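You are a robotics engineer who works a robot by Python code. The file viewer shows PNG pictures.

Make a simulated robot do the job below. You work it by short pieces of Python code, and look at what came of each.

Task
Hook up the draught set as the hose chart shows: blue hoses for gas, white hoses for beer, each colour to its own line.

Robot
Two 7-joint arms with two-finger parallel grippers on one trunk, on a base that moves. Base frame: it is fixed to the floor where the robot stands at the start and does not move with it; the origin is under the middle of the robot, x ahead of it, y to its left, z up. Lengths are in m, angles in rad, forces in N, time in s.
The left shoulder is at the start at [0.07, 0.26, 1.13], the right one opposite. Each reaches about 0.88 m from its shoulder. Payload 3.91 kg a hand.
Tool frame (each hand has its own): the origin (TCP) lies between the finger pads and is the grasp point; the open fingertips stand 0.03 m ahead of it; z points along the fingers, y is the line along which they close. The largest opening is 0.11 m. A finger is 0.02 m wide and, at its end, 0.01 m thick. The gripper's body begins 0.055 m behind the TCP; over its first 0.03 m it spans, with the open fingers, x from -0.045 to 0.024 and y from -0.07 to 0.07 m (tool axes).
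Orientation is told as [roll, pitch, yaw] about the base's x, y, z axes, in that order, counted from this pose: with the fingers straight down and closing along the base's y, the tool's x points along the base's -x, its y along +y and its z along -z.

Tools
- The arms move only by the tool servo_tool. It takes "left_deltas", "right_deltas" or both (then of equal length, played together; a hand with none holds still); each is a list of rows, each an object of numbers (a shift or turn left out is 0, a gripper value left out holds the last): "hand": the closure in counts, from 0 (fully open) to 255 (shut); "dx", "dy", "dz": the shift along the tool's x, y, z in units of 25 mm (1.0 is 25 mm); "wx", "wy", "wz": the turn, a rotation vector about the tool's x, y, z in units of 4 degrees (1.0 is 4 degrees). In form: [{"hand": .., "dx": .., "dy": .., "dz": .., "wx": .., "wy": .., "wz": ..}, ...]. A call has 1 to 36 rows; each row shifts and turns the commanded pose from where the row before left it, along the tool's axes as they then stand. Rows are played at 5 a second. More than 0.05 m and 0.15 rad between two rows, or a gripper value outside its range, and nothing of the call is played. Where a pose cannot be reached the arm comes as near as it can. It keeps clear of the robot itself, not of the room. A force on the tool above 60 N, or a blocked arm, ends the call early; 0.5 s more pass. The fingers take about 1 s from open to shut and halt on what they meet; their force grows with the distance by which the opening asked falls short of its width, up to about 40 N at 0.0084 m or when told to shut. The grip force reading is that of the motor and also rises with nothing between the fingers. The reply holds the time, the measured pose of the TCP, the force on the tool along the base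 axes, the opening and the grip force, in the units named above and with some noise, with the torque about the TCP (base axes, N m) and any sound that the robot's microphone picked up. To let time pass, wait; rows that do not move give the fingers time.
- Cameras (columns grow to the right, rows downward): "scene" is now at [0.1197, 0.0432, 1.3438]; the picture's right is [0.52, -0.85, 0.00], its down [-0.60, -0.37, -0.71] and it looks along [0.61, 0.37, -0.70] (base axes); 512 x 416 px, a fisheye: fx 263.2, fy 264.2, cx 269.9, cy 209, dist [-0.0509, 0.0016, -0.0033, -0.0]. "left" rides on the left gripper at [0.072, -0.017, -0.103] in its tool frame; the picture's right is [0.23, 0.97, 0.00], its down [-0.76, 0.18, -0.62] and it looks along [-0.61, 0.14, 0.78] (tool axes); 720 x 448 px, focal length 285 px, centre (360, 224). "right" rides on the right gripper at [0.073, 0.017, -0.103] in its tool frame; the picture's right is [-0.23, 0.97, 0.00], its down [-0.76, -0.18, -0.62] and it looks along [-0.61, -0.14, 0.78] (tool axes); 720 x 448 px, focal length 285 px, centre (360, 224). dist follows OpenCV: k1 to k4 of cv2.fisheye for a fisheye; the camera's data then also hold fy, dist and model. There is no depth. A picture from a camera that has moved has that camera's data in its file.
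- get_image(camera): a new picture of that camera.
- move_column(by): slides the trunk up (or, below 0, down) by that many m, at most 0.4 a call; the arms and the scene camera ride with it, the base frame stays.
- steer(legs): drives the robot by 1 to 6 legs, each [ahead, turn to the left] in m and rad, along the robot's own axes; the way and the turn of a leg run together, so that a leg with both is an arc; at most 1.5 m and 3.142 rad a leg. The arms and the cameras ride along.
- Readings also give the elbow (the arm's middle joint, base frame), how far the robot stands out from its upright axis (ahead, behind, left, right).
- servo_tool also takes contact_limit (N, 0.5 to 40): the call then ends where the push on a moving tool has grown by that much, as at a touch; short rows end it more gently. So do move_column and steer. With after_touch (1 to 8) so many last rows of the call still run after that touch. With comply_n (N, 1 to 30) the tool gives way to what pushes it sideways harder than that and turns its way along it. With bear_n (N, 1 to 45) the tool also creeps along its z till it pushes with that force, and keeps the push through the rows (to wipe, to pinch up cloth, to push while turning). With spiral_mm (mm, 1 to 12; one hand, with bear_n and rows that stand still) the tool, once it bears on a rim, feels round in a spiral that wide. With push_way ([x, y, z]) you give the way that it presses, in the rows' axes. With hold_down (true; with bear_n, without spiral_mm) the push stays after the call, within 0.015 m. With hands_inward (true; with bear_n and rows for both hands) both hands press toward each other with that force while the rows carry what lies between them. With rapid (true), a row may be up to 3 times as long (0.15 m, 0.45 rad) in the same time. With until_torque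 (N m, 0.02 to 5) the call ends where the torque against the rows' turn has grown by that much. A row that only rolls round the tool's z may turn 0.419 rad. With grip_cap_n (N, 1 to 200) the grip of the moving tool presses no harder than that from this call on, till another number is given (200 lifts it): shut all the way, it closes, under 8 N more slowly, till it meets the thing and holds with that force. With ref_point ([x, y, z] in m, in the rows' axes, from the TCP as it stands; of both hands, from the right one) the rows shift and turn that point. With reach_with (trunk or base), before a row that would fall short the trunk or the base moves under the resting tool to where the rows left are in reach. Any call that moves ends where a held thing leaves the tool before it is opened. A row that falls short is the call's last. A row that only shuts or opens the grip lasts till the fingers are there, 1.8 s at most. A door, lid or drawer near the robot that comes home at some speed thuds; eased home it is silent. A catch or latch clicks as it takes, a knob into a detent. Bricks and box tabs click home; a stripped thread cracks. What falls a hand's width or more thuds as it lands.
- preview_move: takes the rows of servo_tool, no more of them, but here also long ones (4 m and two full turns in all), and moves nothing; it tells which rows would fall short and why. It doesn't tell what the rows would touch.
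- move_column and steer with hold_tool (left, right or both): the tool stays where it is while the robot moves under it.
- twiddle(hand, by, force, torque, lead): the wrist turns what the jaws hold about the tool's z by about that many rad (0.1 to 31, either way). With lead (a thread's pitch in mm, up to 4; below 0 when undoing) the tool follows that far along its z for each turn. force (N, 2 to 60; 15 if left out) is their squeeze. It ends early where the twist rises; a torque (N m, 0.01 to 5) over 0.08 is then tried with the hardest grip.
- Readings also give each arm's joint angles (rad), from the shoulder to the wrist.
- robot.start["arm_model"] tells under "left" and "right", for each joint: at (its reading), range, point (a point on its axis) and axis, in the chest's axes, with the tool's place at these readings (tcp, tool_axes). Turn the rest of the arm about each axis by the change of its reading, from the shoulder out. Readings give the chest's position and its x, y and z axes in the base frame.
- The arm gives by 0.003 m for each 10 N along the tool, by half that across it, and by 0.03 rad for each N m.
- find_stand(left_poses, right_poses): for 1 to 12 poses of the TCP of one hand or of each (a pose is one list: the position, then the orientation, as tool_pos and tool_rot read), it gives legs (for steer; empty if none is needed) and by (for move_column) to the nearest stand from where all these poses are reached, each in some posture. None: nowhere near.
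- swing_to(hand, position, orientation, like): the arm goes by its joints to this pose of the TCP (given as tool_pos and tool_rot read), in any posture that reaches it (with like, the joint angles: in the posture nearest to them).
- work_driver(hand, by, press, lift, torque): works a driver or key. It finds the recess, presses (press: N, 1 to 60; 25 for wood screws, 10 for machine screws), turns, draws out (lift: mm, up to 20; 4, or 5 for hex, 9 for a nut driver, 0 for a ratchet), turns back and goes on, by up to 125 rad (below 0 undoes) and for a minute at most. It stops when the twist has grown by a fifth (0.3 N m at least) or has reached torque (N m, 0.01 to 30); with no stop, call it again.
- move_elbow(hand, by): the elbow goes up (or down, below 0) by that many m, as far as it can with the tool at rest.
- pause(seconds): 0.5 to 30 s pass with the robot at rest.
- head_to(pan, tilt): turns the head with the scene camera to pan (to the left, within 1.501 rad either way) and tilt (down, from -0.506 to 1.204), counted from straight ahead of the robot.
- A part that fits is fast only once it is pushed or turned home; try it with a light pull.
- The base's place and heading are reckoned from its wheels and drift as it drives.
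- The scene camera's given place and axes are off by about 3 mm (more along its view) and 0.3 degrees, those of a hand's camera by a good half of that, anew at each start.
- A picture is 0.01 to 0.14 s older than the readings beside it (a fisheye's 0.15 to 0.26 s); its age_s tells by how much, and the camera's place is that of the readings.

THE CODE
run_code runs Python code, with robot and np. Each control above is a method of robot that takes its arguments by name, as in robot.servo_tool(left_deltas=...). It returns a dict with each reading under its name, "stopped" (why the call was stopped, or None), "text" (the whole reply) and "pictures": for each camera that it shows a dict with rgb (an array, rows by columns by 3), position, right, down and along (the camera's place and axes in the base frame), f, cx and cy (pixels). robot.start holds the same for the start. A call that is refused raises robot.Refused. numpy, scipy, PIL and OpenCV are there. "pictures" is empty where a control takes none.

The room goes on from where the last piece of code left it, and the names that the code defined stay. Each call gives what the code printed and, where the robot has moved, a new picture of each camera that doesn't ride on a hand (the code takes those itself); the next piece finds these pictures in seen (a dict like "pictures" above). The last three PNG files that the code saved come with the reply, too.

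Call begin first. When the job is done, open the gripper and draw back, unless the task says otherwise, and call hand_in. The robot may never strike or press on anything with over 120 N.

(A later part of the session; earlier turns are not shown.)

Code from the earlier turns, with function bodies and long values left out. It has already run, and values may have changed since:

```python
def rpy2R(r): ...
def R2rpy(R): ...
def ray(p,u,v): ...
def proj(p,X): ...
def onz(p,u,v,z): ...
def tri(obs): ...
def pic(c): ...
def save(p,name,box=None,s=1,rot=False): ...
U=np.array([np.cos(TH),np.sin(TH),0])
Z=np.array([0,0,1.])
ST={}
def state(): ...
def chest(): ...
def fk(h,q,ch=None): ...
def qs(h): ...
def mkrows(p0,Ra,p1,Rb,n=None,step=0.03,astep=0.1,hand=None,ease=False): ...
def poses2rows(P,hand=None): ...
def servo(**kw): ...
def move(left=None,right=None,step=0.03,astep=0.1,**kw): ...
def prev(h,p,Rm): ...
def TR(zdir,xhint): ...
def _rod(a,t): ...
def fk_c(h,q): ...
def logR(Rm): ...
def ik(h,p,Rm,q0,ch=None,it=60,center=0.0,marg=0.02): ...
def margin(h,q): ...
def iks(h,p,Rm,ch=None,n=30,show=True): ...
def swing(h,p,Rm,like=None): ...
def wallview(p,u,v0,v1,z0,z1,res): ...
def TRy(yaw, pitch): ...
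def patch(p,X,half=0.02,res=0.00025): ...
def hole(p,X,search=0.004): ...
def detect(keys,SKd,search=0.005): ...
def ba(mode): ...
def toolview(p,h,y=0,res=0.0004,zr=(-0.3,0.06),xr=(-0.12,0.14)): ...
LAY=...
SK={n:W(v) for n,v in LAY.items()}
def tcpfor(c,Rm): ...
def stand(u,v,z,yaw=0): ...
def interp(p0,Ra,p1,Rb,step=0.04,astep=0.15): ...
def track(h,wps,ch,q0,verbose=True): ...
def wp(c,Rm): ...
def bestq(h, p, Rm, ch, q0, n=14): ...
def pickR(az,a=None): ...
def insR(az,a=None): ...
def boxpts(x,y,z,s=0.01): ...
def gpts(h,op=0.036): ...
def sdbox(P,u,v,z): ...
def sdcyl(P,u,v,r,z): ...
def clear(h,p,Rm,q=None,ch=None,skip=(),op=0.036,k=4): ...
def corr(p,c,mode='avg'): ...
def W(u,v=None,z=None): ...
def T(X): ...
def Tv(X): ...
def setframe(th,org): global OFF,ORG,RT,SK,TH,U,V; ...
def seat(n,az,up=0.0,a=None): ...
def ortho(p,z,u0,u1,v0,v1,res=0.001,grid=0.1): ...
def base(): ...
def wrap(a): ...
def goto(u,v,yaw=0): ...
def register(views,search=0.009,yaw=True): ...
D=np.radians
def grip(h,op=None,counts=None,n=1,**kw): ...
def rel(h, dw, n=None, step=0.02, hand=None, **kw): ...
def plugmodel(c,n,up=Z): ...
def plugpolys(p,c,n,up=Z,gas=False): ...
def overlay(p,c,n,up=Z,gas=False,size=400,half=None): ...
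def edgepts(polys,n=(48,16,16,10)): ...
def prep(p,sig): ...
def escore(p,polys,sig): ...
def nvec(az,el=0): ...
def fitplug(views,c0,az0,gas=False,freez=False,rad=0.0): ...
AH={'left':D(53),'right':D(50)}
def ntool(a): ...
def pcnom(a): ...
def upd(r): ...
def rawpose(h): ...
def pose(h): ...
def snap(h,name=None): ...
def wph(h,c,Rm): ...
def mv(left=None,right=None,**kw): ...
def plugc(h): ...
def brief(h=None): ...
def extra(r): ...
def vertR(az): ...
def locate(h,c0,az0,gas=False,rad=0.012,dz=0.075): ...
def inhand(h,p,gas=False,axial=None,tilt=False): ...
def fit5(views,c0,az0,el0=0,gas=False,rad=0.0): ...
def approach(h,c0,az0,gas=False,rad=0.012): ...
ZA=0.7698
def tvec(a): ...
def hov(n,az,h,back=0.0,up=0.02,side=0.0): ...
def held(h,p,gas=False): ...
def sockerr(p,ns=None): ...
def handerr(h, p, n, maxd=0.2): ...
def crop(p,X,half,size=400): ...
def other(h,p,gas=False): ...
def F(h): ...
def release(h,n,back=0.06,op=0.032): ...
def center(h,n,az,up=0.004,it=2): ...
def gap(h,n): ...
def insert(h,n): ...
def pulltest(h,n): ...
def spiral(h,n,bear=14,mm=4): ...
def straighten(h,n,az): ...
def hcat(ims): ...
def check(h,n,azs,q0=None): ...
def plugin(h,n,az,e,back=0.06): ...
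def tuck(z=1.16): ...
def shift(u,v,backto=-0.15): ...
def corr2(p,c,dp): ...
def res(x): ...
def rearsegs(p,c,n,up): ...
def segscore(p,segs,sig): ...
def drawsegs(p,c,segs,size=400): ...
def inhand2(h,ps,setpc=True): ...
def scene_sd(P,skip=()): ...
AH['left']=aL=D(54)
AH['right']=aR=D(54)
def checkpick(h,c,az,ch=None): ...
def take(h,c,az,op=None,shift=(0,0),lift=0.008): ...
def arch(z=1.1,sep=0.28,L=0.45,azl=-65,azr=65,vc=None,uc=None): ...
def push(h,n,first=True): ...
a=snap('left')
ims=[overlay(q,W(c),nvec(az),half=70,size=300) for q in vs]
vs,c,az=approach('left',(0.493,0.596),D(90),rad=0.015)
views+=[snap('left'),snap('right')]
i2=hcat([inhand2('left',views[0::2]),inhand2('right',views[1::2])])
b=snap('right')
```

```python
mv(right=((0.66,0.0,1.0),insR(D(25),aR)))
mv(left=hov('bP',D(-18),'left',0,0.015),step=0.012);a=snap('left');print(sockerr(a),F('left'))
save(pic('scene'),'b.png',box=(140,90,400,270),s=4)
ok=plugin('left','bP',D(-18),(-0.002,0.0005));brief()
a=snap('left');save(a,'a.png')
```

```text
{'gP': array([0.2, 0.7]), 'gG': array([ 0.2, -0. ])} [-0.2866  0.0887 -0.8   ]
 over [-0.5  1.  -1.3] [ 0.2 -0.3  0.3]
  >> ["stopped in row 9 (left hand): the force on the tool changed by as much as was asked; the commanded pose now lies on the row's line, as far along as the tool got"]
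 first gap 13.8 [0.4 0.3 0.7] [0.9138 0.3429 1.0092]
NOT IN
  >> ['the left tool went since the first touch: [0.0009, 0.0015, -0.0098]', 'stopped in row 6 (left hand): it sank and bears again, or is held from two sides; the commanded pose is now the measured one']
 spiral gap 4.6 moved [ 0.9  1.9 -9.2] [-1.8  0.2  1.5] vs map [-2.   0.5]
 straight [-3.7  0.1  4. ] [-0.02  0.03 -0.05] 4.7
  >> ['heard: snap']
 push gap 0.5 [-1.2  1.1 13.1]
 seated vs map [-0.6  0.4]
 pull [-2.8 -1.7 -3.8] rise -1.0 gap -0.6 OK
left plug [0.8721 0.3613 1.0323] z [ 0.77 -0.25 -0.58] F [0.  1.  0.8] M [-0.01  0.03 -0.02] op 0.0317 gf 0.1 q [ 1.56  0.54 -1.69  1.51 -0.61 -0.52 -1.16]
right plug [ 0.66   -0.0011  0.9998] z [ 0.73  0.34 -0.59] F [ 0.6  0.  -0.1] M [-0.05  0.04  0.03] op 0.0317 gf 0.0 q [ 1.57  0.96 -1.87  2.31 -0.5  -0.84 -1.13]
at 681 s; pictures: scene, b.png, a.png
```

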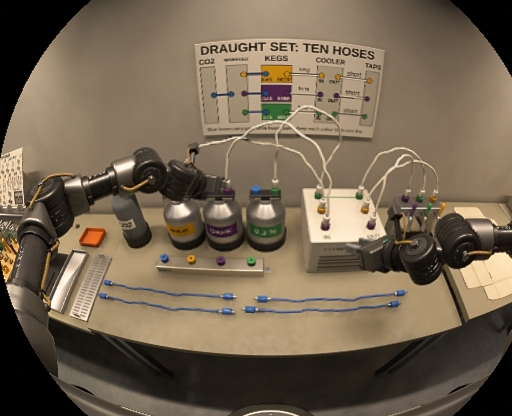

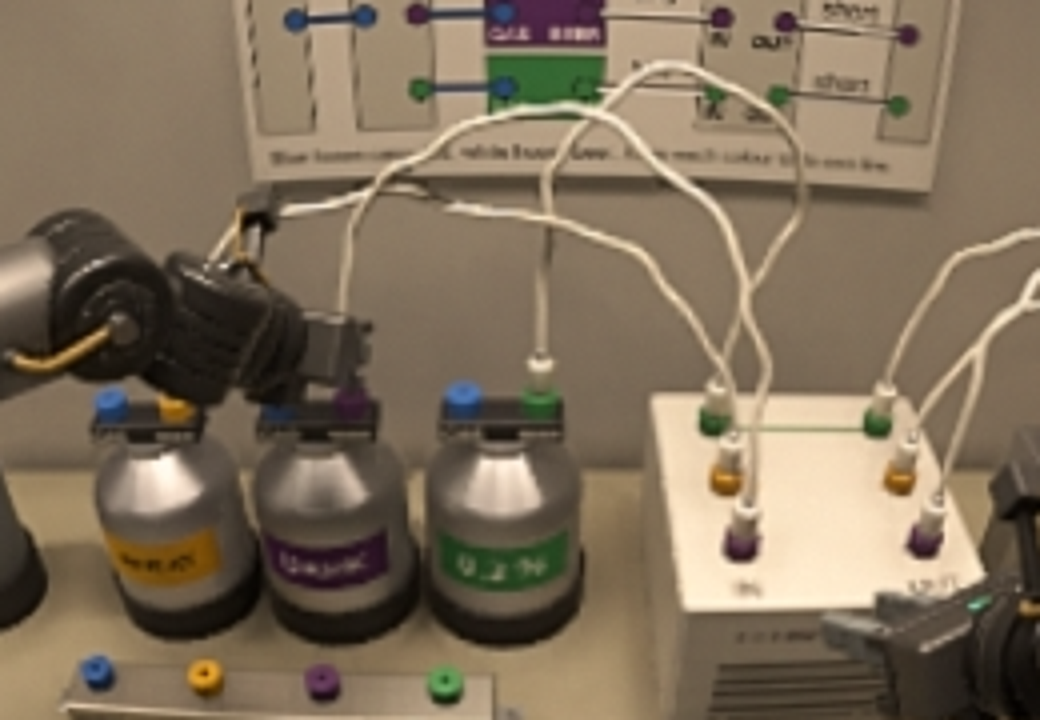

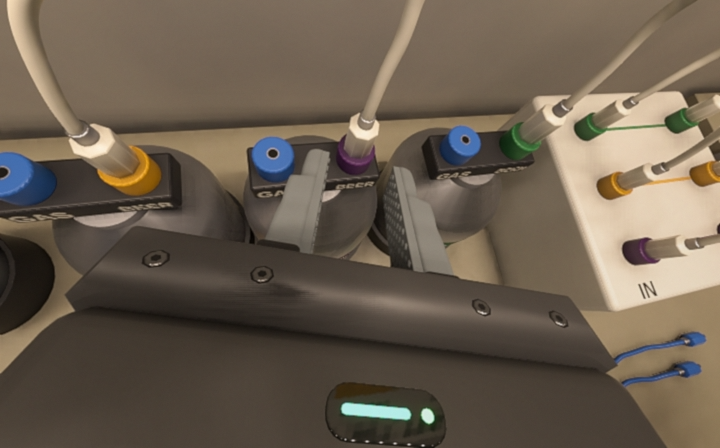

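```python
mv(left=((0.70,0.43,1.08),insR(D(-25),aL)),right=((0.62,-0.05,1.04),insR(D(35),aR)))
tuck(1.08)
ch=stand(0.14,0.02,1.25)
checkpick('left',(0.608,0.263),90,ch);checkpick('right',(0.605,-0.19),-90,ch);checkpick('left',(0.65,0.228),90,ch);checkpick('right',(0.645,-0.228),-90,ch)
shift(0.14,0.02)
PC={h:pcnom(AH[h]) for h in AH}
mv(left=((0.66,0.30,0.98),insR(D(-50),D(50))),right=((0.64,-0.20,0.98),insR(D(65),D(45))))
register([snap('left'),snap('right')],search=0.0105,yaw=False)
vs,c,az=approach('right',(0.605,-0.19),D(-90),gas=True,rad=0.015)
save(hcat([overlay(q,W(c),nvec(az),gas=True,half=70) for q in vs]),'a.png')
```

```text
left (0.608, 0.263) 0.12 [ 1.47 -0.06 -2.45  1.47 -1.32 -0.02 -1.56] [(0.049, 'cam', 'table'), (0.059, 'body', 'table'), (0.074, 'body', 'mani')]
right (0.605, -0.19) 0.12 [ 1.46 -0.14 -2.44  1.41 -1.34  0.02 -1.54] [(0.048, 'cam', 'table'), (0.058, 'body', 'table'), (0.073, 'body', 'cooler')]
left (0.65, 0.228) 0.11 [ 1.43 -0.15 -2.43  1.18 -1.36  0.06 -1.74] [(0.049, 'cam', 'table'), (0.052, 'w6', 'cooler'), (0.053, 'body', 'cooler')]
right (0.645, -0.228) 0.13 [ 1.45 -0.05 -2.43  1.29 -1.34 -0.   -1.72] [(0.033, 'body', 'cooler'), (0.048, 'cam', 'table'), (0.056, 'w6', 'cooler')]
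base [ 0.139  0.019 -0.003]
reg n 3 shift mm [-3.   3.2  0.4] yaw 0.0 rms 0.25
reg n 3 shift mm [-0.  -0.1  0.1] yaw 0.0 rms 0.22
plug [ 0.6074 -0.1885  0.7698] -90.7 0.78
both [ 0.607  -0.1889  0.7681] -90.2 0.68
right plug [ 0.6067 -0.1881  0.7965] z [-0.01 -0.59 -0.81] F [-0.5 -0.7 -0.7] M [0.   0.04 0.02] op 0.0317 gf 0.1 q [ 1.51 -0.13 -2.41  1.47 -1.36  0.06 -1.52]
at 701 s; pictures: scene, a.png
```

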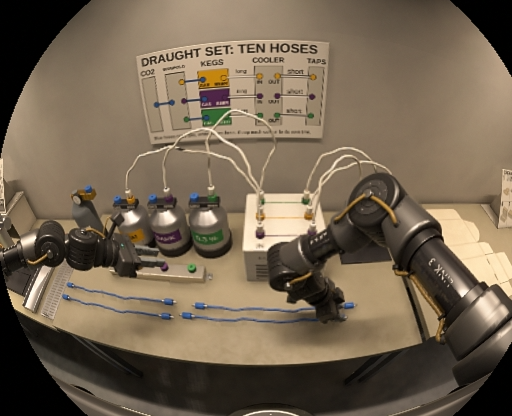

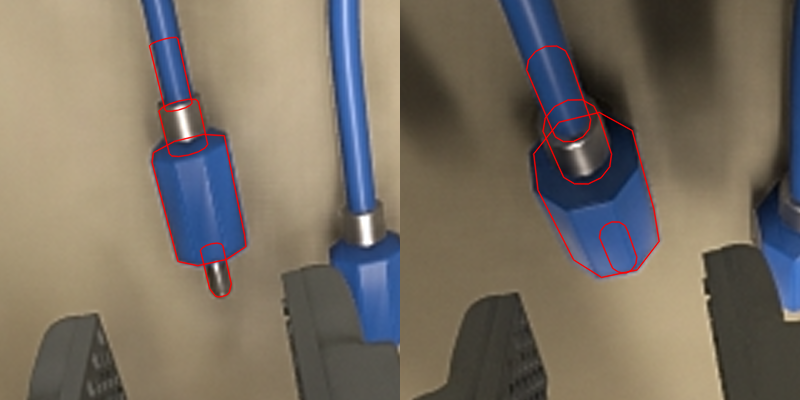

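```python
i1=take('right',c,az,op=0.028)
mv(right=((c[0],c[1]+0.003,0.793),pickR(az,D(78))))
mv(left=((0.62,0.28,0.9),insR(D(-85),D(20))))
vs,c,az=approach('left',(0.608,0.265),D(90),gas=True,rad=0.015)
save(hcat([i1]+[overlay(q,W(c),nvec(az),gas=True,half=70) for q in vs]),'a.png')
```

```text
>> ["stopped in row 9 (right hand): the force on the tool changed by as much as was asked; the commanded pose now lies on the row's line, as far along as the tool got"]
right plug [ 0.6057 -0.1899  0.7704] z [ 0.   -0.59 -0.81] F [0.  0.4 1.2] M [ 0.01 -0.    0.  ] op 0.0175 gf 39.5 q [ 1.45 -0.15 -2.44  1.4  -1.34  0.03 -1.54]
right in hand up,side [-0.56  0.09] 0.47
  !!  left off by 0.0031 0.003
  !!  left off by 0.0031 0.006
plug [0.6105 0.263  0.7698] 89.6 0.66
both [0.6107 0.2628 0.7701] 89.7 0.66
left plug [0.61   0.2626 0.7986] z [-0.    0.59 -0.81] F [ 0.   0.7 -0.7] M [ 0.01 -0.01  0.01] op 0.0317 gf 0.1 q [ 1.51 -0.03 -2.4   1.53 -1.38 -0.02 -1.55]
at 715 s; pictures: scene, a.png
```

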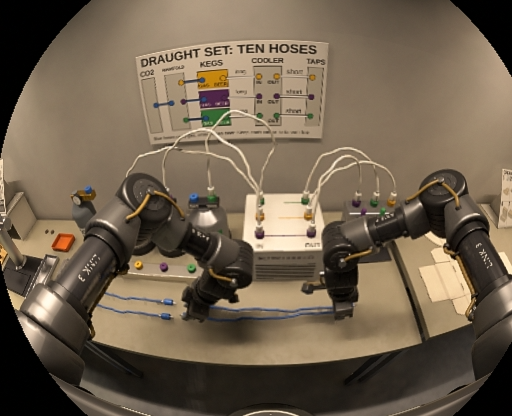

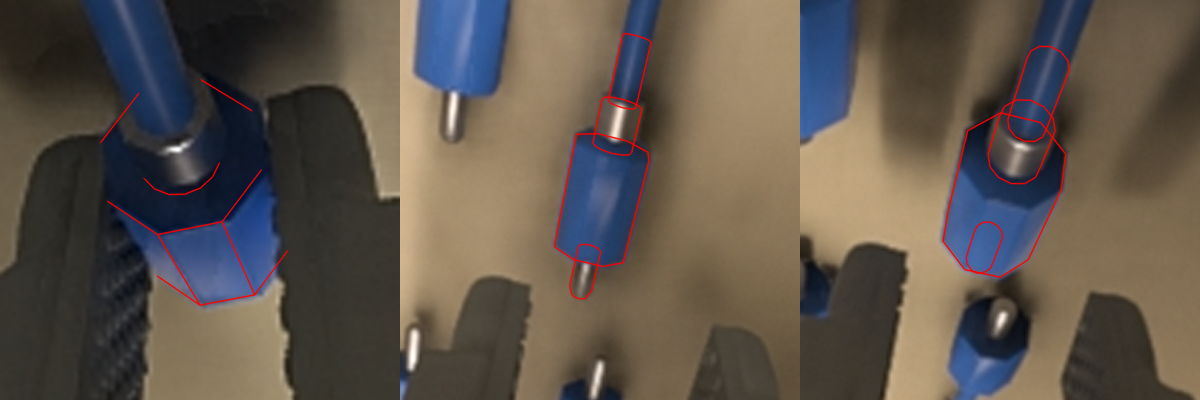

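```python
i1=take('left',c,az,op=0.028)
arch(z=1.04,sep=0.26,L=0.45,azl=-45,azr=45,uc=0.65)
shift(0.14,0.25)
views=[snap('left'),snap('right')]
mv(left=((0.77,0.33,1.05),insR(D(-20),aL)),right=((0.68,0.12,1.0),insR(D(25),aR)));views+=[snap('left'),snap('right')]
register(views,search=0.0105)
i2=hcat([inhand2('left',views[0::2]),inhand2('right',views[1::2])]);save(i2,'a.png')
check('left','gG',(-5,-15,-25));check('right','mG',(0,15,30));print([sockerr(p) for p in views[2:]])
save(np.vstack([views[2]['rgb'],views[3]['rgb']]),'b.png')
```

```text
>> ["stopped in row 8 (left hand): the force on the tool changed by as much as was asked; the commanded pose now lies on the row's line, as far along as the tool got"]
left plug [0.6096 0.2606 0.7699] z [ 0.01  0.59 -0.81] F [0.4 0.4 0.7] M [-0.04  0.01  0.  ] op 0.0181 gf 39.9 q [ 1.45 -0.04 -2.42  1.46 -1.35 -0.05 -1.58]
left in hand up,side [-0.7   0.29] 0.57
left plug [0.6502 0.1481 1.0382] z [ 0.57 -0.57 -0.59] F [-0.6  0.6  0. ] M [ 0.    0.01 -0.01] op 0.0176 gf 40.1 q [ 1.68  0.9  -1.83  2.37 -0.54 -0.58 -1.2 ]
right plug [ 0.6499 -0.1118  1.0397] z [ 0.57  0.57 -0.58] F [-0.1 -0.5 -0.5] M [-0.02  0.01 -0.02] op 0.0175 gf 40.2 q [ 1.65  0.89 -1.78  2.37 -0.57 -0.58 -1.19]
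base [ 0.143  0.252 -0.003]
reg n 12 shift mm [ 1.8 -1.4 -0.4] yaw -0.0016 rms 0.24
reg n 12 shift mm [-0.  -0.  -0.1] yaw -0.0006 rms 0.24
left in hand up,side [-1.11  0.62] 0.55
right in hand up,side [-1.23  0.21] 0.59
gG -5 0.48 [ 1.3   0.08 -1.31  1.15 -0.72 -0.97 -1.25] [(0.023, 'fing', 'kegG'), (0.025, 'fing', 'bG'), (0.029, 'fing', 'bGhose')]
gG -15 0.56 [ 1.33  0.16 -1.39  1.2  -0.67 -0.78 -1.32] [(0.022, 'body', 'bPhose'), (0.023, 'fing', 'kegG'), (0.024, 'fing', 'bG')]
gG -25 0.62 [ 1.38  0.22 -1.49  1.22 -0.6  -0.56 -1.39] [(0.007, 'body', 'bPhose'), (0.023, 'fing', 'kegG'), (0.024, 'fing', 'bG')]
mG 0 0.53 [ 0.93  0.12 -1.61  1.45  0.08 -1.33 -1.61] [(0.023, 'fing', 'mani'), (0.055, 'fing', 'table'), (0.066, 'fing', 'mP')]
mG 15 0.64 [ 0.91  0.24 -1.56  1.53  0.03 -1.09 -1.76] [(0.023, 'fing', 'mani'), (0.055, 'fing', 'table'), (0.067, 'fing', 'mP')]
mG 30 0.73 [ 0.95  0.32 -1.55  1.55 -0.11 -0.81 -1.8 ] [(0.023, 'fing', 'mani'), (0.055, 'fing', 'table'), (0.065, 'fing', 'kegG')]
[{'gP': array([-0.3, -0. ]), 'gG': array([-0.2,  0.5])}, {'mB': array([0. , 0.5]), 'mY': array([0.3, 0.8]), 'mP': array([0. , 0.5]), 'mG': array([0.3, 0.5])}]
at 739 s; pictures: scene, a.png, b.png
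```

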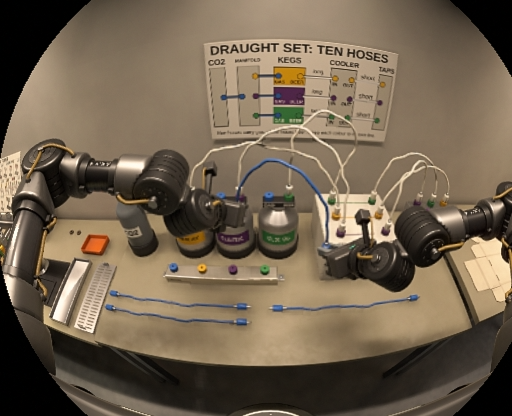

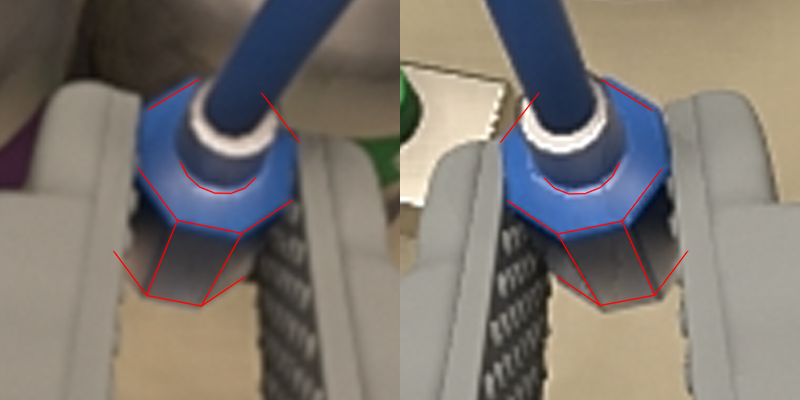

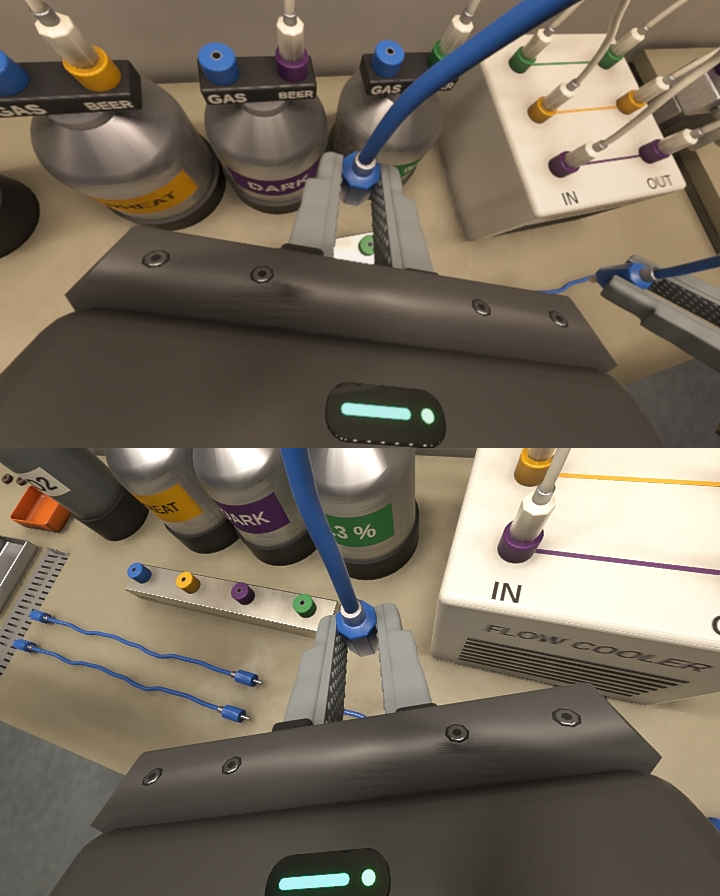

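```python
def plugin(h,n,az,e,back=0.06):
    c,Rm=hov(n,az,h,0,0.004);tgt=c+[e[0],e[1],0]
    mv(**{h:(tgt,Rm)},step=0.012);snap(h);err=plugc(h)-tgt;print(' over',(err*1000).round(1),F(h).round(1))
    if np.linalg.norm(err[:2])>0.0007: rel(h,(-0.8*err[0],-0.8*err[1],0),n=1)
    ok=insert(h,n)
    if not ok and gap(h,n)>0.0095:
        r=spiral(h,n)
        if 'snap' in r['text']: ok=True
        elif gap(h,n)<0.0085:
            straighten(h,n,az);ok=push(h,n)
    if not ok: print('NO SNAP');return False
    print(' seated vs map',((plugc(h)-LAY[n])[:2]*1000).round(1))
    if pulltest(h,n):
        release(h,n,back);return True
    return False
mv(left=hov('gG',D(-12),'left',0.06,0.02),right=((0.72,0.10,1.0),insR(D(20),aR)))
mv(left=hov('gG',D(-12),'left',0,0.012),right=((0.74,0.10,1.0),insR(D(20),aR)),step=0.012);a=snap('left');print(sockerr(a),F('left'),F('right'))
save(pic('scene'),'b.png',box=(170,100,430,300),s=4)
ok=plugin('left','gG',D(-12),(-0.001,0.0005));brief()
a=snap('left');save(a,'a.png')
```

```text
{'gP': array([0.7, 0.3])} [ 0.566  0.14  -1.   ] [ 0.0294  0.0956 -0.2   ]
 over [-1.4  0.6 -0.9] [ 1.1  0.2 -0.3]
  >> ["stopped in row 9 (left hand): the force on the tool changed by as much as was asked; the commanded pose now lies on the row's line, as far along as the tool got"]
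 first gap 9.5 [ 0.4  0.7 -0.3] [0.9169 0.2542 1.005 ]
NOT IN
  >> ['the left tool went since the first touch: [-0.0034, -0.0005, -0.0039]']
 spiral gap 8.2 moved [-1.4  0.4 -1.4] [ 4.  -2.6  8.7] vs map [-1.8  0.4]
 straight [ 5.5 -1.9  6.2] [-0.09 -0.39 -0.01] 6.5
  >> ['heard: snap']
 push gap 4.1 [ 5.4 -0.2 22.1]
 seated vs map [-1.7  0.9]
 pull [ 5.6 -3.7 -3.7] rise -0.3 gap 3.8 OK
  !!  left off by 0.0051 0.01
left plug [0.867  0.2665 1.0369] z [ 0.78 -0.17 -0.6 ] F [ 0.7 -0.  -0.1] M [-0.02  0.01  0.02] op 0.0318 gf 0.0 q [ 1.71  0.16 -1.84  1.49 -0.86 -0.66 -0.59]
right plug [0.739  0.1007 1.0009] z [ 0.76  0.28 -0.58] F [ 0.1 -0.2 -0.1] M [-0.02  0.03 -0.04] op 0.0175 gf 39.8 q [ 1.61  0.7  -1.86  2.15 -0.67 -0.89 -0.84]
at 775 s; pictures: scene, b.png, a.png
```

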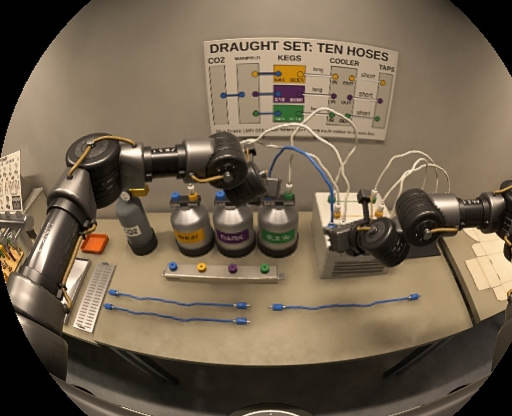

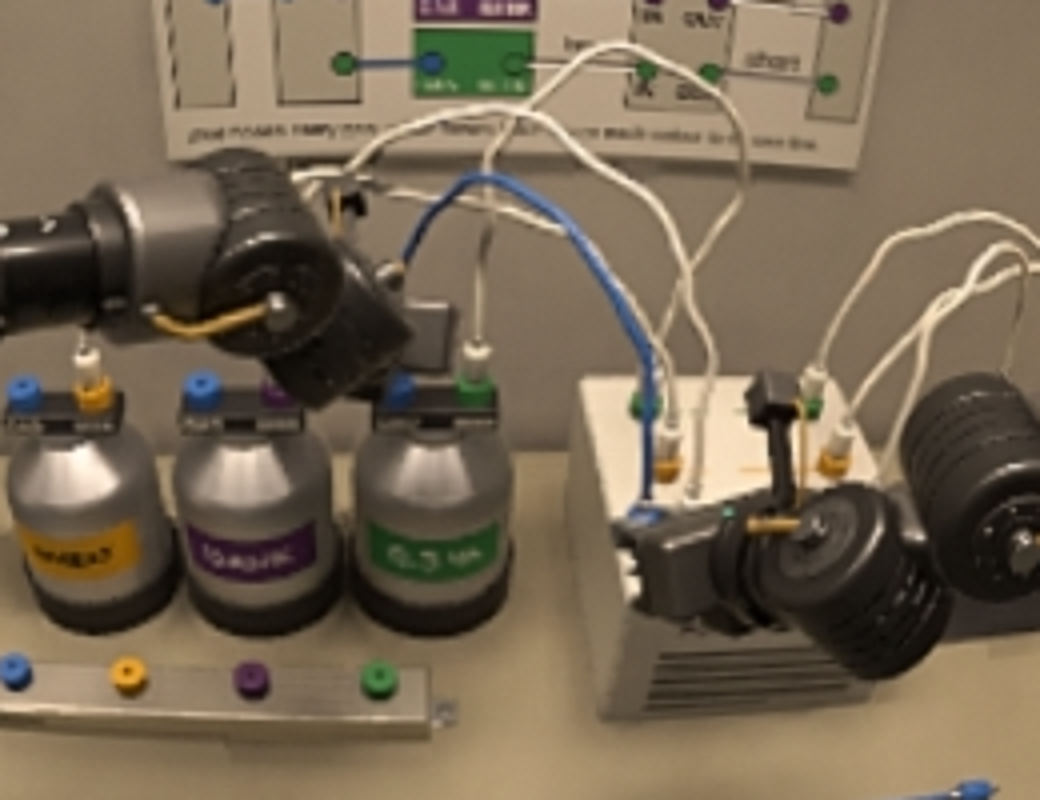

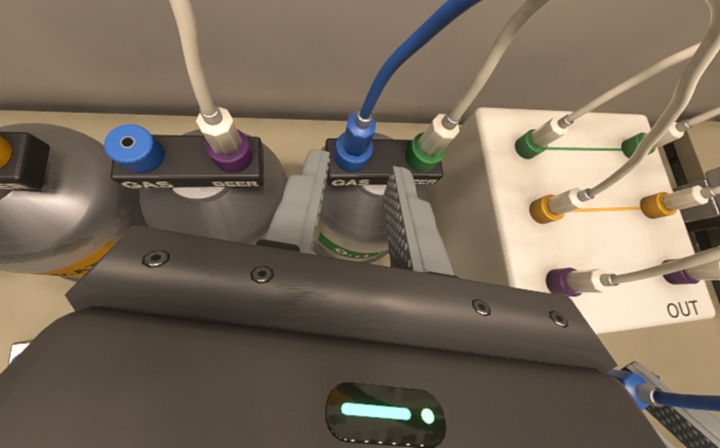

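```python
mv(left=((0.78,0.36,1.06),insR(D(-20),aL)))
mv(left=((0.79,0.33,0.99),insR(D(-30),D(90))));brief('left')
a=snap('left')
def seated(p,n,size=300,half=None):
    return overlay(p,SK[n]+0.013*Z,-Z,U,gas=n[0] in'gmc',size=size,half=half)
save(hcat([seated(a,n,400) for n in('gG','bG','bP')]),'a.png');save(a,'b.png')
```

```text
left plug [0.7884 0.3304 0.991 ] z [ 0.87 -0.5   0.  ] F [-0.4 -0.1  0.1] M [ 0.01  0.03 -0.01] op 0.0318 gf 0.0 q [ 1.18  0.55 -2.06  1.78  0.95 -0.56 -2.12]
at 779 s; pictures: scene, a.png, b.png
```

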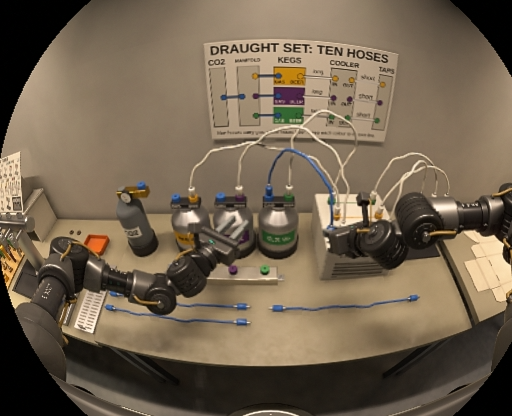

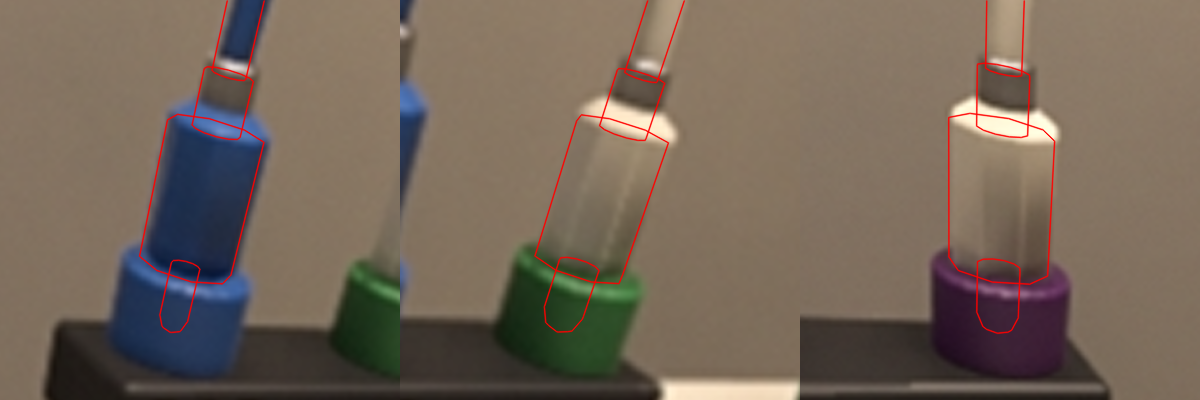

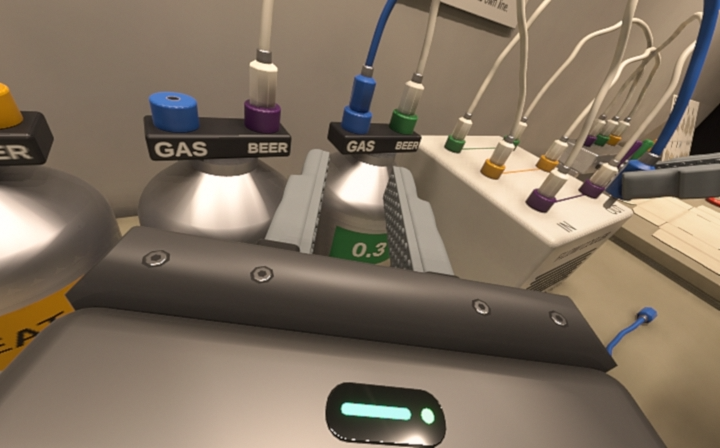

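```python
mv(left=((0.70,0.50,1.03),insR(D(-35),aL)))
mv(right=((0.72,0.20,0.93),insR(D(15),aR)))
mv(right=hov('mG',D(10),'right',0.04,0.03,-0.02));b=snap('right');print(sockerr(b),F('right'))
mv(right=hov('mG',D(10),'right',0,0.012),step=0.012);b=snap('right');print(sockerr(b),F('right'));brief()
save(pic('scene'),'b.png',box=(170,100,430,320),s=4);save(hcat([inhand2('right',[b],False),b['rgb']]),'a.png')
```

```text
{'mB': array([0.5, 1.5]), 'mY': array([0.5, 1. ]), 'mP': array([0.3, 0.5])} [ 1.2939  0.1257 -0.5   ]
{'mB': array([-0.5, -0.5]), 'mY': array([-0.5, -0.2]), 'mP': array([-0.7, -0.3])} [-0.2574  0.1837 -0.2   ]
left plug [0.7002 0.4982 1.0316] z [ 0.66 -0.46 -0.59] F [ 0.1 -0.4 -0.5] M [-0.01  0.   -0.01] op 0.0318 gf 0.1 q [ 1.83  1.09 -2.13  2.22 -0.32 -0.44 -1.37]
right plug [0.7676 0.2674 0.85  ] z [ 0.8   0.14 -0.59] F [-0.3  0.2 -0.2] M [ 0.02  0.02 -0.03] op 0.0175 gf 40.6 q [ 1.36  0.06 -2.03  1.54 -0.63 -1.08 -0.57]
right in hand up,side [-0.54  0.45] 0.57
at 785 s; pictures: scene, b.png, a.png
```

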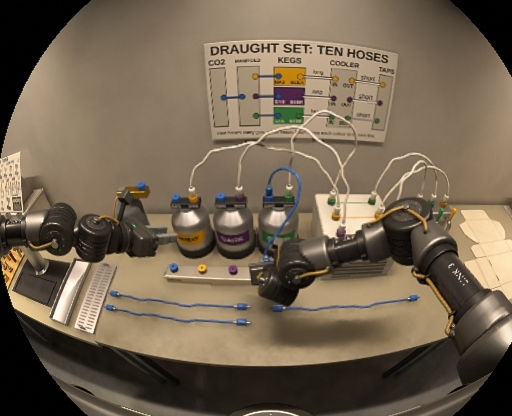

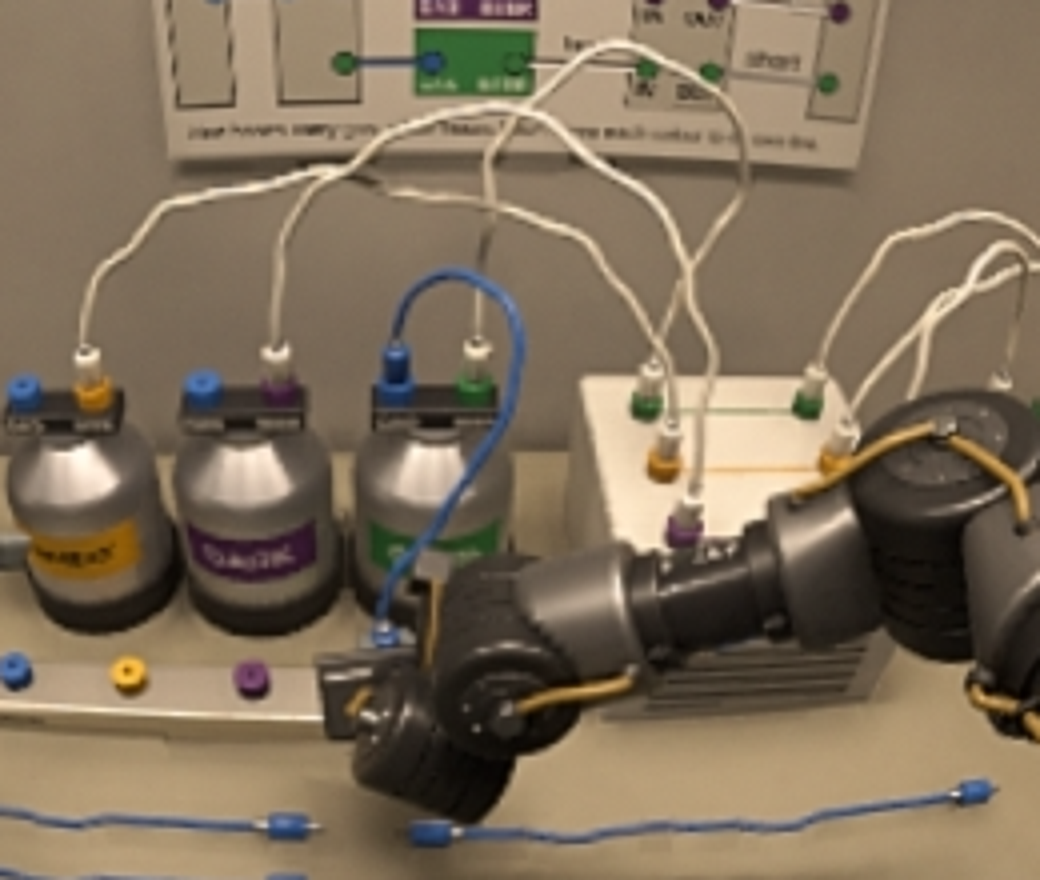

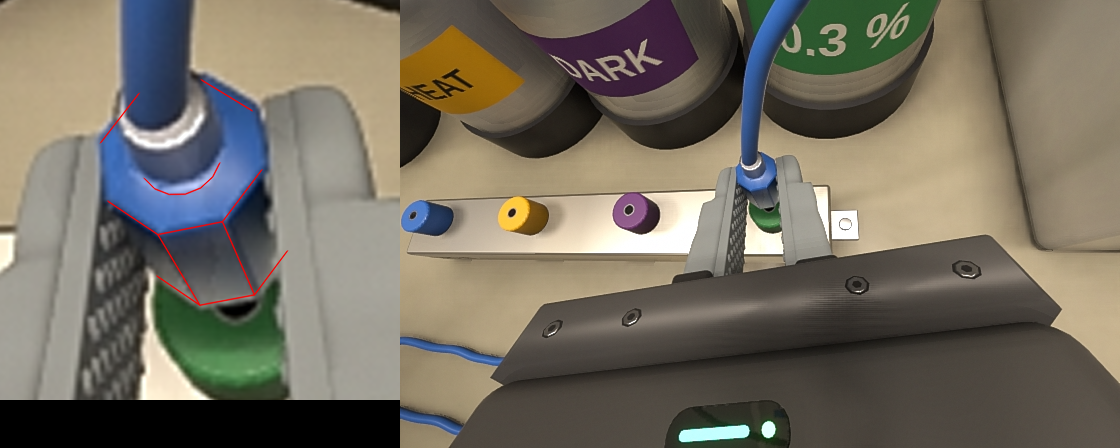

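```python
ok=plugin('right','mG',D(10),(-0.0007,0));brief('right')
b=snap('right');save(hcat([seated(b,'mG',448),b['rgb']]),'a.png')
```

```text
over [ 0.  -0.4  0.5] [ 0.1  0.6 -1.1]
  >> ["stopped in row 11 (right hand): the force on the tool changed by as much as was asked; the commanded pose now lies on the row's line, as far along as the tool got"]
 first gap 6.3 [ 1.8 -0.2 -2.3] [0.7681 0.2694 0.8317]
  >> ['heard: snap']
 push gap 0.1 [ 1.1 -0.3  9.9]
 seated vs map [ 0.4 -0.5]
 pull [ 0.7 -0.5 -6.1] rise 0.1 gap 0.3 OK
right plug [0.7175 0.2603 0.8619] z [ 0.79  0.14 -0.59] F [-0.2  0.8  0.2] M [-0.04 -0.04 -0.02] op 0.0316 gf 0.2 q [ 1.26  0.12 -1.85  1.72 -0.89 -1.26 -0.49]
at 796 s; pictures: scene, a.png
```

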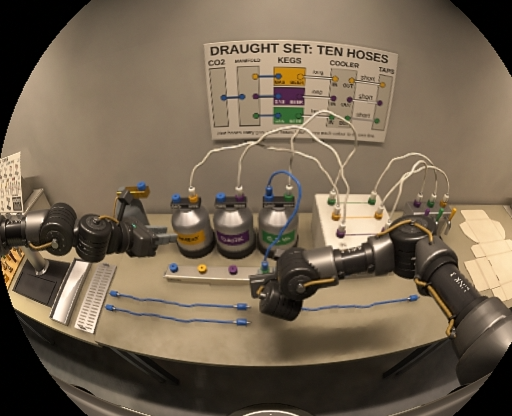

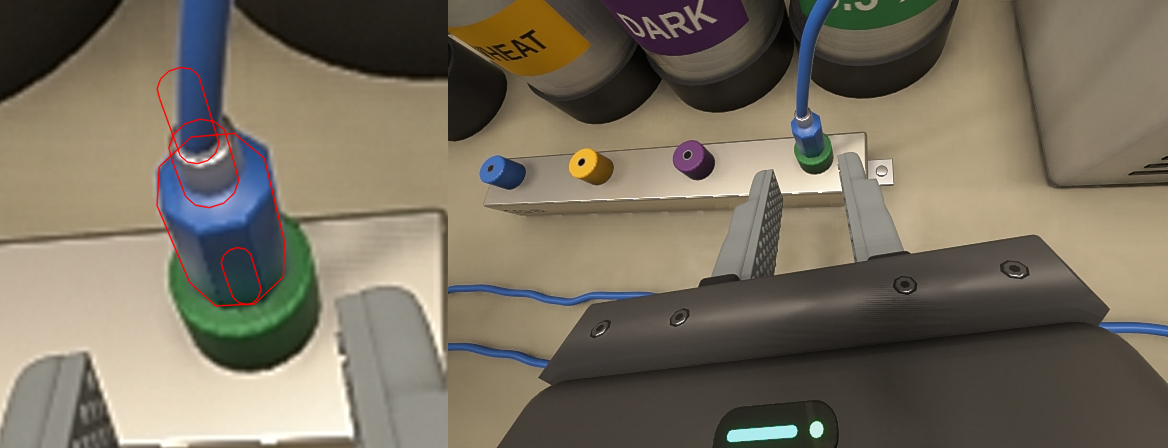

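```python
AX={'left':0.0,'right':0.0}
_take=take
def take(h,c,az,op=None,shift=(0,0),lift=0.008):
    if op: grip(h,op)
    Rm=pickR(az,AH[h]);n=np.array([np.cos(az),np.sin(az),0])
    r=mv(**{h:([c[0]+shift[0],c[1]+shift[1],ZA+0.008],Rm)},step=0.008,contact_limit=4)
    assert not r['stopped'],'touched high'
    r=rel(h,(0,0,ZA-0.0025-plugc(h)[2]),n=9,contact_limit=3)
    assert plugc(h)[2]<ZA+0.0035,'stopped high'
    if r['stopped']: rel(h,(0,0,0.0005),n=1)
    grip(h,counts=255);snap(h);AX[h]=float((np.array(c)-plugc(h))@n);brief(h);print(' axial',round(AX[h]*1000,1))
    assert 0.0165<ST[h+'_opening']<0.019
    rel(h,(0,0,lift));return inhand2(h,[snap(h)])
def gap(h,n): return plugc(h)[2]-LAY[n][2]-0.013-AX[h]
def insert(h,n):
    r=rel(h,(0,0,-(gap(h,n)+0.001)),n=14,contact_limit=6);print(' first gap',round(gap(h,n)*1000,1),F(h).round(1),plugc(h))
    if 'snap' in r['text']: return True
    if gap(h,n)>0.0095: print('NOT IN');return False
    return push(h,n)
def extra(r):
    ks=('t:','left_','right_','trunk travel','robot x','stands out','chest ','head pan','left joints allow','right joints allow')
    e=[l for l in r['text'].split('\n') if l and not l.startswith(ks)]
    if r['stopped'] and not any(r['stopped'] in l for l in e): e.append(r['stopped'])
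    e=[l.split(': the force on the tool changed by as much as was asked')[0]+' touch' if 'changed by as much as was asked' in l else l for l in e]
    if e: print('  >>',e)
mv(right=((0.64,0.15,0.95),insR(D(20),aR)))
tuck(1.06)
shift(0.17,0.0)
PC={h:pcnom(AH[h]) for h in AH}
mv(left=((0.68,0.32,0.98),insR(D(-30),D(55))),right=((0.66,-0.24,0.98),insR(D(70),D(45))))
register([snap('left'),snap('right')],search=0.0105,yaw=False)
mv(right=((0.64,-0.24,0.89),insR(D(88),D(15))))
vs,c,az=approach('right',(0.645,-0.225),D(-90),gas=True,rad=0.015)
save(hcat([overlay(q,W(c),nvec(az),gas=True,half=70,size=300) for q in vs]),'a.png')
```

```text
!!  right off by 0.0034 0.007
base [0.164 0.005 0.003]
reg n 3 shift mm [-1.1  2.6 -0.1] yaw 0.0 rms 0.17
reg n 3 shift mm [-0.  0.  0.] yaw 0.0 rms 0.14
plug [ 0.6426 -0.2238  0.7698] -90.6 0.76
both [ 0.6441 -0.2236  0.77  ] -90.9 0.55
right plug [ 0.6432 -0.2238  0.7997] z [-0.01 -0.58 -0.81] F [-0.3 -0.3  0.4] M [-0.   -0.01 -0.03] op 0.0316 gf 0.1 q [ 1.52 -0.06 -2.39  1.48 -1.38  0.02 -1.57]
at 817 s; pictures: scene, a.png
```

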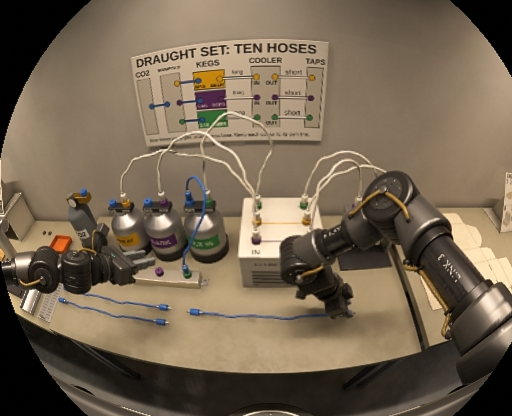

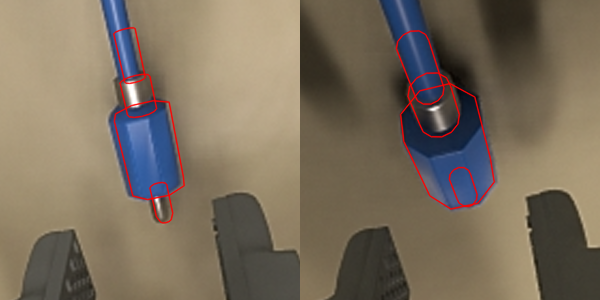

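```python
i1=take('right',c,az,op=0.032)
mv(right=((c[0]-0.005,c[1]+0.003,0.793),pickR(az,D(78))))
mv(left=((0.64,0.25,0.9),insR(D(-85),D(20))))
vs,c,az=approach('left',(0.65,0.229),D(90),gas=True,rad=0.015)
save(hcat([overlay(q,W(c),nvec(az),gas=True,half=70,size=300) for q in vs]),'a.png')
```

```text
!!  right off by 0.0031 0.007
  >> ['stopped in row 9 (right hand) touch']
right plug [ 0.6456 -0.2234  0.7707] z [-0.   -0.59 -0.81] F [ 0.8 -0.5  0.5] M [-0.03 -0.02 -0.01] op 0.0179 gf 39.7 q [ 1.45 -0.09 -2.43  1.37 -1.35  0.   -1.6 ]
 axial 0.2
right in hand up,side [-0.11  0.55] 0.48
  !!  left off by 0.0031 0.004
plug [0.6475 0.2271 0.7698] 89.3 0.71
both [0.6485 0.2271 0.77  ] 88.6 0.58
left plug [0.6489 0.2284 0.798 ] z [ 0.    0.59 -0.81] F [-0.1 -0.5 -0.5] M [0.02 0.02 0.  ] op 0.0318 gf 0.2 q [ 1.5  -0.09 -2.4   1.44 -1.37  0.02 -1.6 ]
at 831 s; pictures: scene, a.png
```

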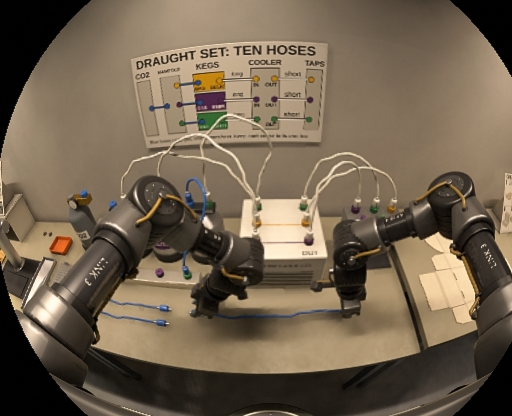

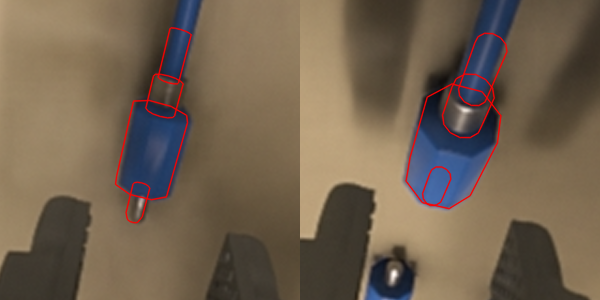

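```python
i1=take('left',c,az,op=0.032)
arch(z=1.04,sep=0.26,L=0.45,azl=-45,azr=45,uc=0.67)
shift(0.14,0.37)
views=[snap('left'),snap('right')]
mv(left=((0.79,0.48,1.05),insR(D(-18),aL)),right=((0.68,0.27,0.98),insR(D(25),aR)));views+=[snap('left'),snap('right')]
register(views,search=0.0105)
i2=hcat([inhand2('left',views[0::2]),inhand2('right',views[1::2])]);save(i2,'a.png')
check('left','gP',(-5,-12,-20));check('right','mP',(0,10,20));print([sockerr(p) for p in views[2:]])
```

```text
>> ['stopped in row 8 (left hand) touch']
left plug [0.649  0.227  0.7717] z [ 0.01  0.59 -0.81] F [0.1 0.1 0.6] M [-0.02  0.02 -0.02] op 0.0179 gf 39.5 q [ 1.44 -0.1  -2.43  1.36 -1.34 -0.01 -1.64]
 axial 0.0
left in hand up,side [-1.61  0.54] 0.45
  !!  left off by 0.0039 0.008
  !!  left off by 0.0033 0.005
left plug [0.6689 0.1309 1.037 ] z [ 0.57 -0.57 -0.59] F [ 0.1  0.9 -0.7] M [0.   0.01 0.02] op 0.0177 gf 40.4 q [ 1.53  0.91 -1.74  2.36 -0.55 -0.62 -1.28]
right plug [ 0.6699 -0.1281  1.0385] z [ 0.57  0.57 -0.59] F [0.3 0.3 0.1] M [-0.04  0.04  0.01] op 0.0179 gf 40.5 q [ 1.56  0.92 -1.77  2.36 -0.52 -0.62 -1.28]
base [0.138 0.373 0.008]
reg n 9 shift mm [ 4.  -4.5  0.8] yaw -0.0043 rms 0.4
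reg n 9 shift mm [-0.1 -0.1  0.2] yaw -0.0003 rms 0.38
left in hand up,side [-1.99  0.94] 0.51
right in hand up,side [-0.51  0.33] 0.57
gP -5 0.53 [ 1.29  0.12 -1.32  1.16 -0.69 -0.93 -1.28] [(0.023, 'fing', 'kegP'), (0.025, 'fing', 'bP'), (0.03, 'fing', 'bPhose')]
gP -12 0.58 [ 1.33  0.18 -1.41  1.2  -0.65 -0.78 -1.3 ] [(0.023, 'fing', 'kegP'), (0.025, 'fing', 'bP'), (0.027, 'body', 'bYhose')]
gP -20 0.63 [ 1.35  0.23 -1.45  1.21 -0.6  -0.62 -1.39] [(0.015, 'body', 'bYhose'), (0.023, 'fing', 'kegP'), (0.024, 'fing', 'bP')]
mP 0 0.59 [ 0.93  0.19 -1.62  1.48  0.08 -1.3  -1.6 ] [(0.023, 'fing', 'mani'), (0.049, 'body', 'mGhose'), (0.055, 'fing', 'table')]
mP 10 0.66 [ 0.91  0.26 -1.58  1.53  0.07 -1.14 -1.72] [(0.023, 'fing', 'mani'), (0.034, 'body', 'mGhose'), (0.05, 'body', 'mG')]
mP 20 0.73 [ 0.92  0.33 -1.56  1.56 -0.02 -0.96 -1.76] [(0.02, 'body', 'mGhose'), (0.023, 'fing', 'mani'), (0.036, 'body', 'mG')]
[{'gY': array([ 0.5, -0.3]), 'gP': array([0.5, 0.5])}, {'mB': array([0., 0.]), 'mY': array([-0. ,  0.3])}]
at 857 s; pictures: scene, a.png
```

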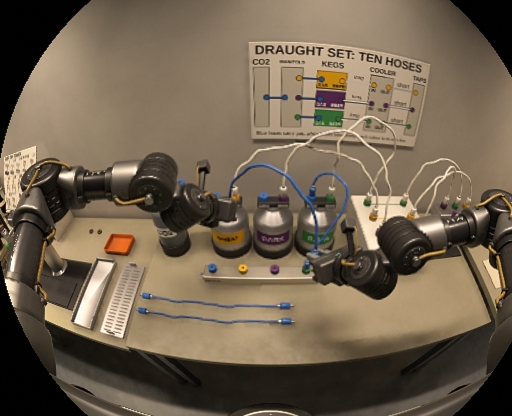

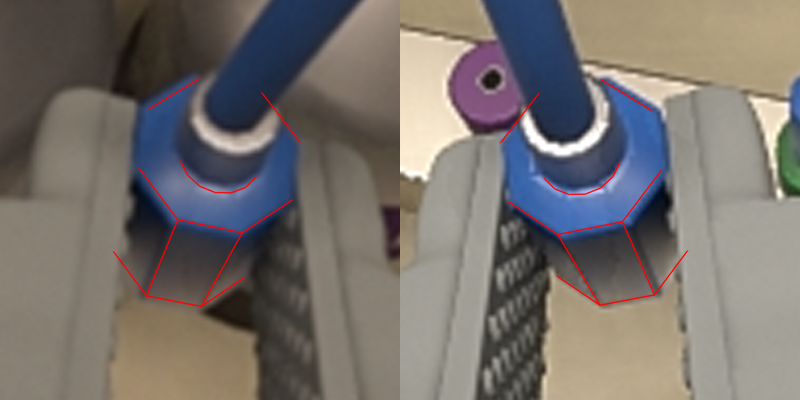

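```python
mv(left=hov('gP',D(-10),'left',0.06,0.02),right=((0.70,0.26,1.0),insR(D(20),aR)))
mv(left=hov('gP',D(-10),'left',0,0.012),right=((0.72,0.26,1.0),insR(D(20),aR)),step=0.012);a=snap('left');print(sockerr(a),F('left'),F('right'))
ok=plugin('left','gP',D(-10),(-0.0003,0.0003));brief()
a=snap('left');save(hcat([seated(a,'gP',448),a['rgb']]),'a.png')
```

```text
!!  right off by 0.003 0.007
{'gY': array([-0. , -1.5])} [ 1.4269 -0.1177  0.2   ] [ 0.2004 -0.3739 -0.3   ]
 over [ 0.1  0.4 -1.2] [-1.2  0.6  0.7]
  >> ['stopped in row 14 (left hand) touch']
 first gap 6.5 [0.5 0.4 0.8] [0.9173 0.4032 1.0019]
  >> ['heard: snap']
 push gap 1.4 [ 3.1  0.9 12.4]
 seated vs map [-0.7 -1. ]
 pull [ -0.9  -0.2 -10.4] rise -0.0 gap 1.4 OK
left plug [0.8688 0.414  1.0273] z [ 0.8  -0.14 -0.59] F [-0.3  0.3  0. ] M [-0.    0.02 -0.02] op 0.0317 gf 0.1 q [ 1.58  0.21 -1.75  1.46 -0.82 -0.76 -0.72]
right plug [0.7211 0.2603 0.9987] z [ 0.76  0.28 -0.58] F [ 0.6 -1.2 -1. ] M [ 0.01  0.02 -0.02] op 0.0179 gf 39.5 q [ 1.57  0.58 -1.87  2.14 -0.74 -1.   -0.72]
at 875 s; pictures: scene, a.png
```

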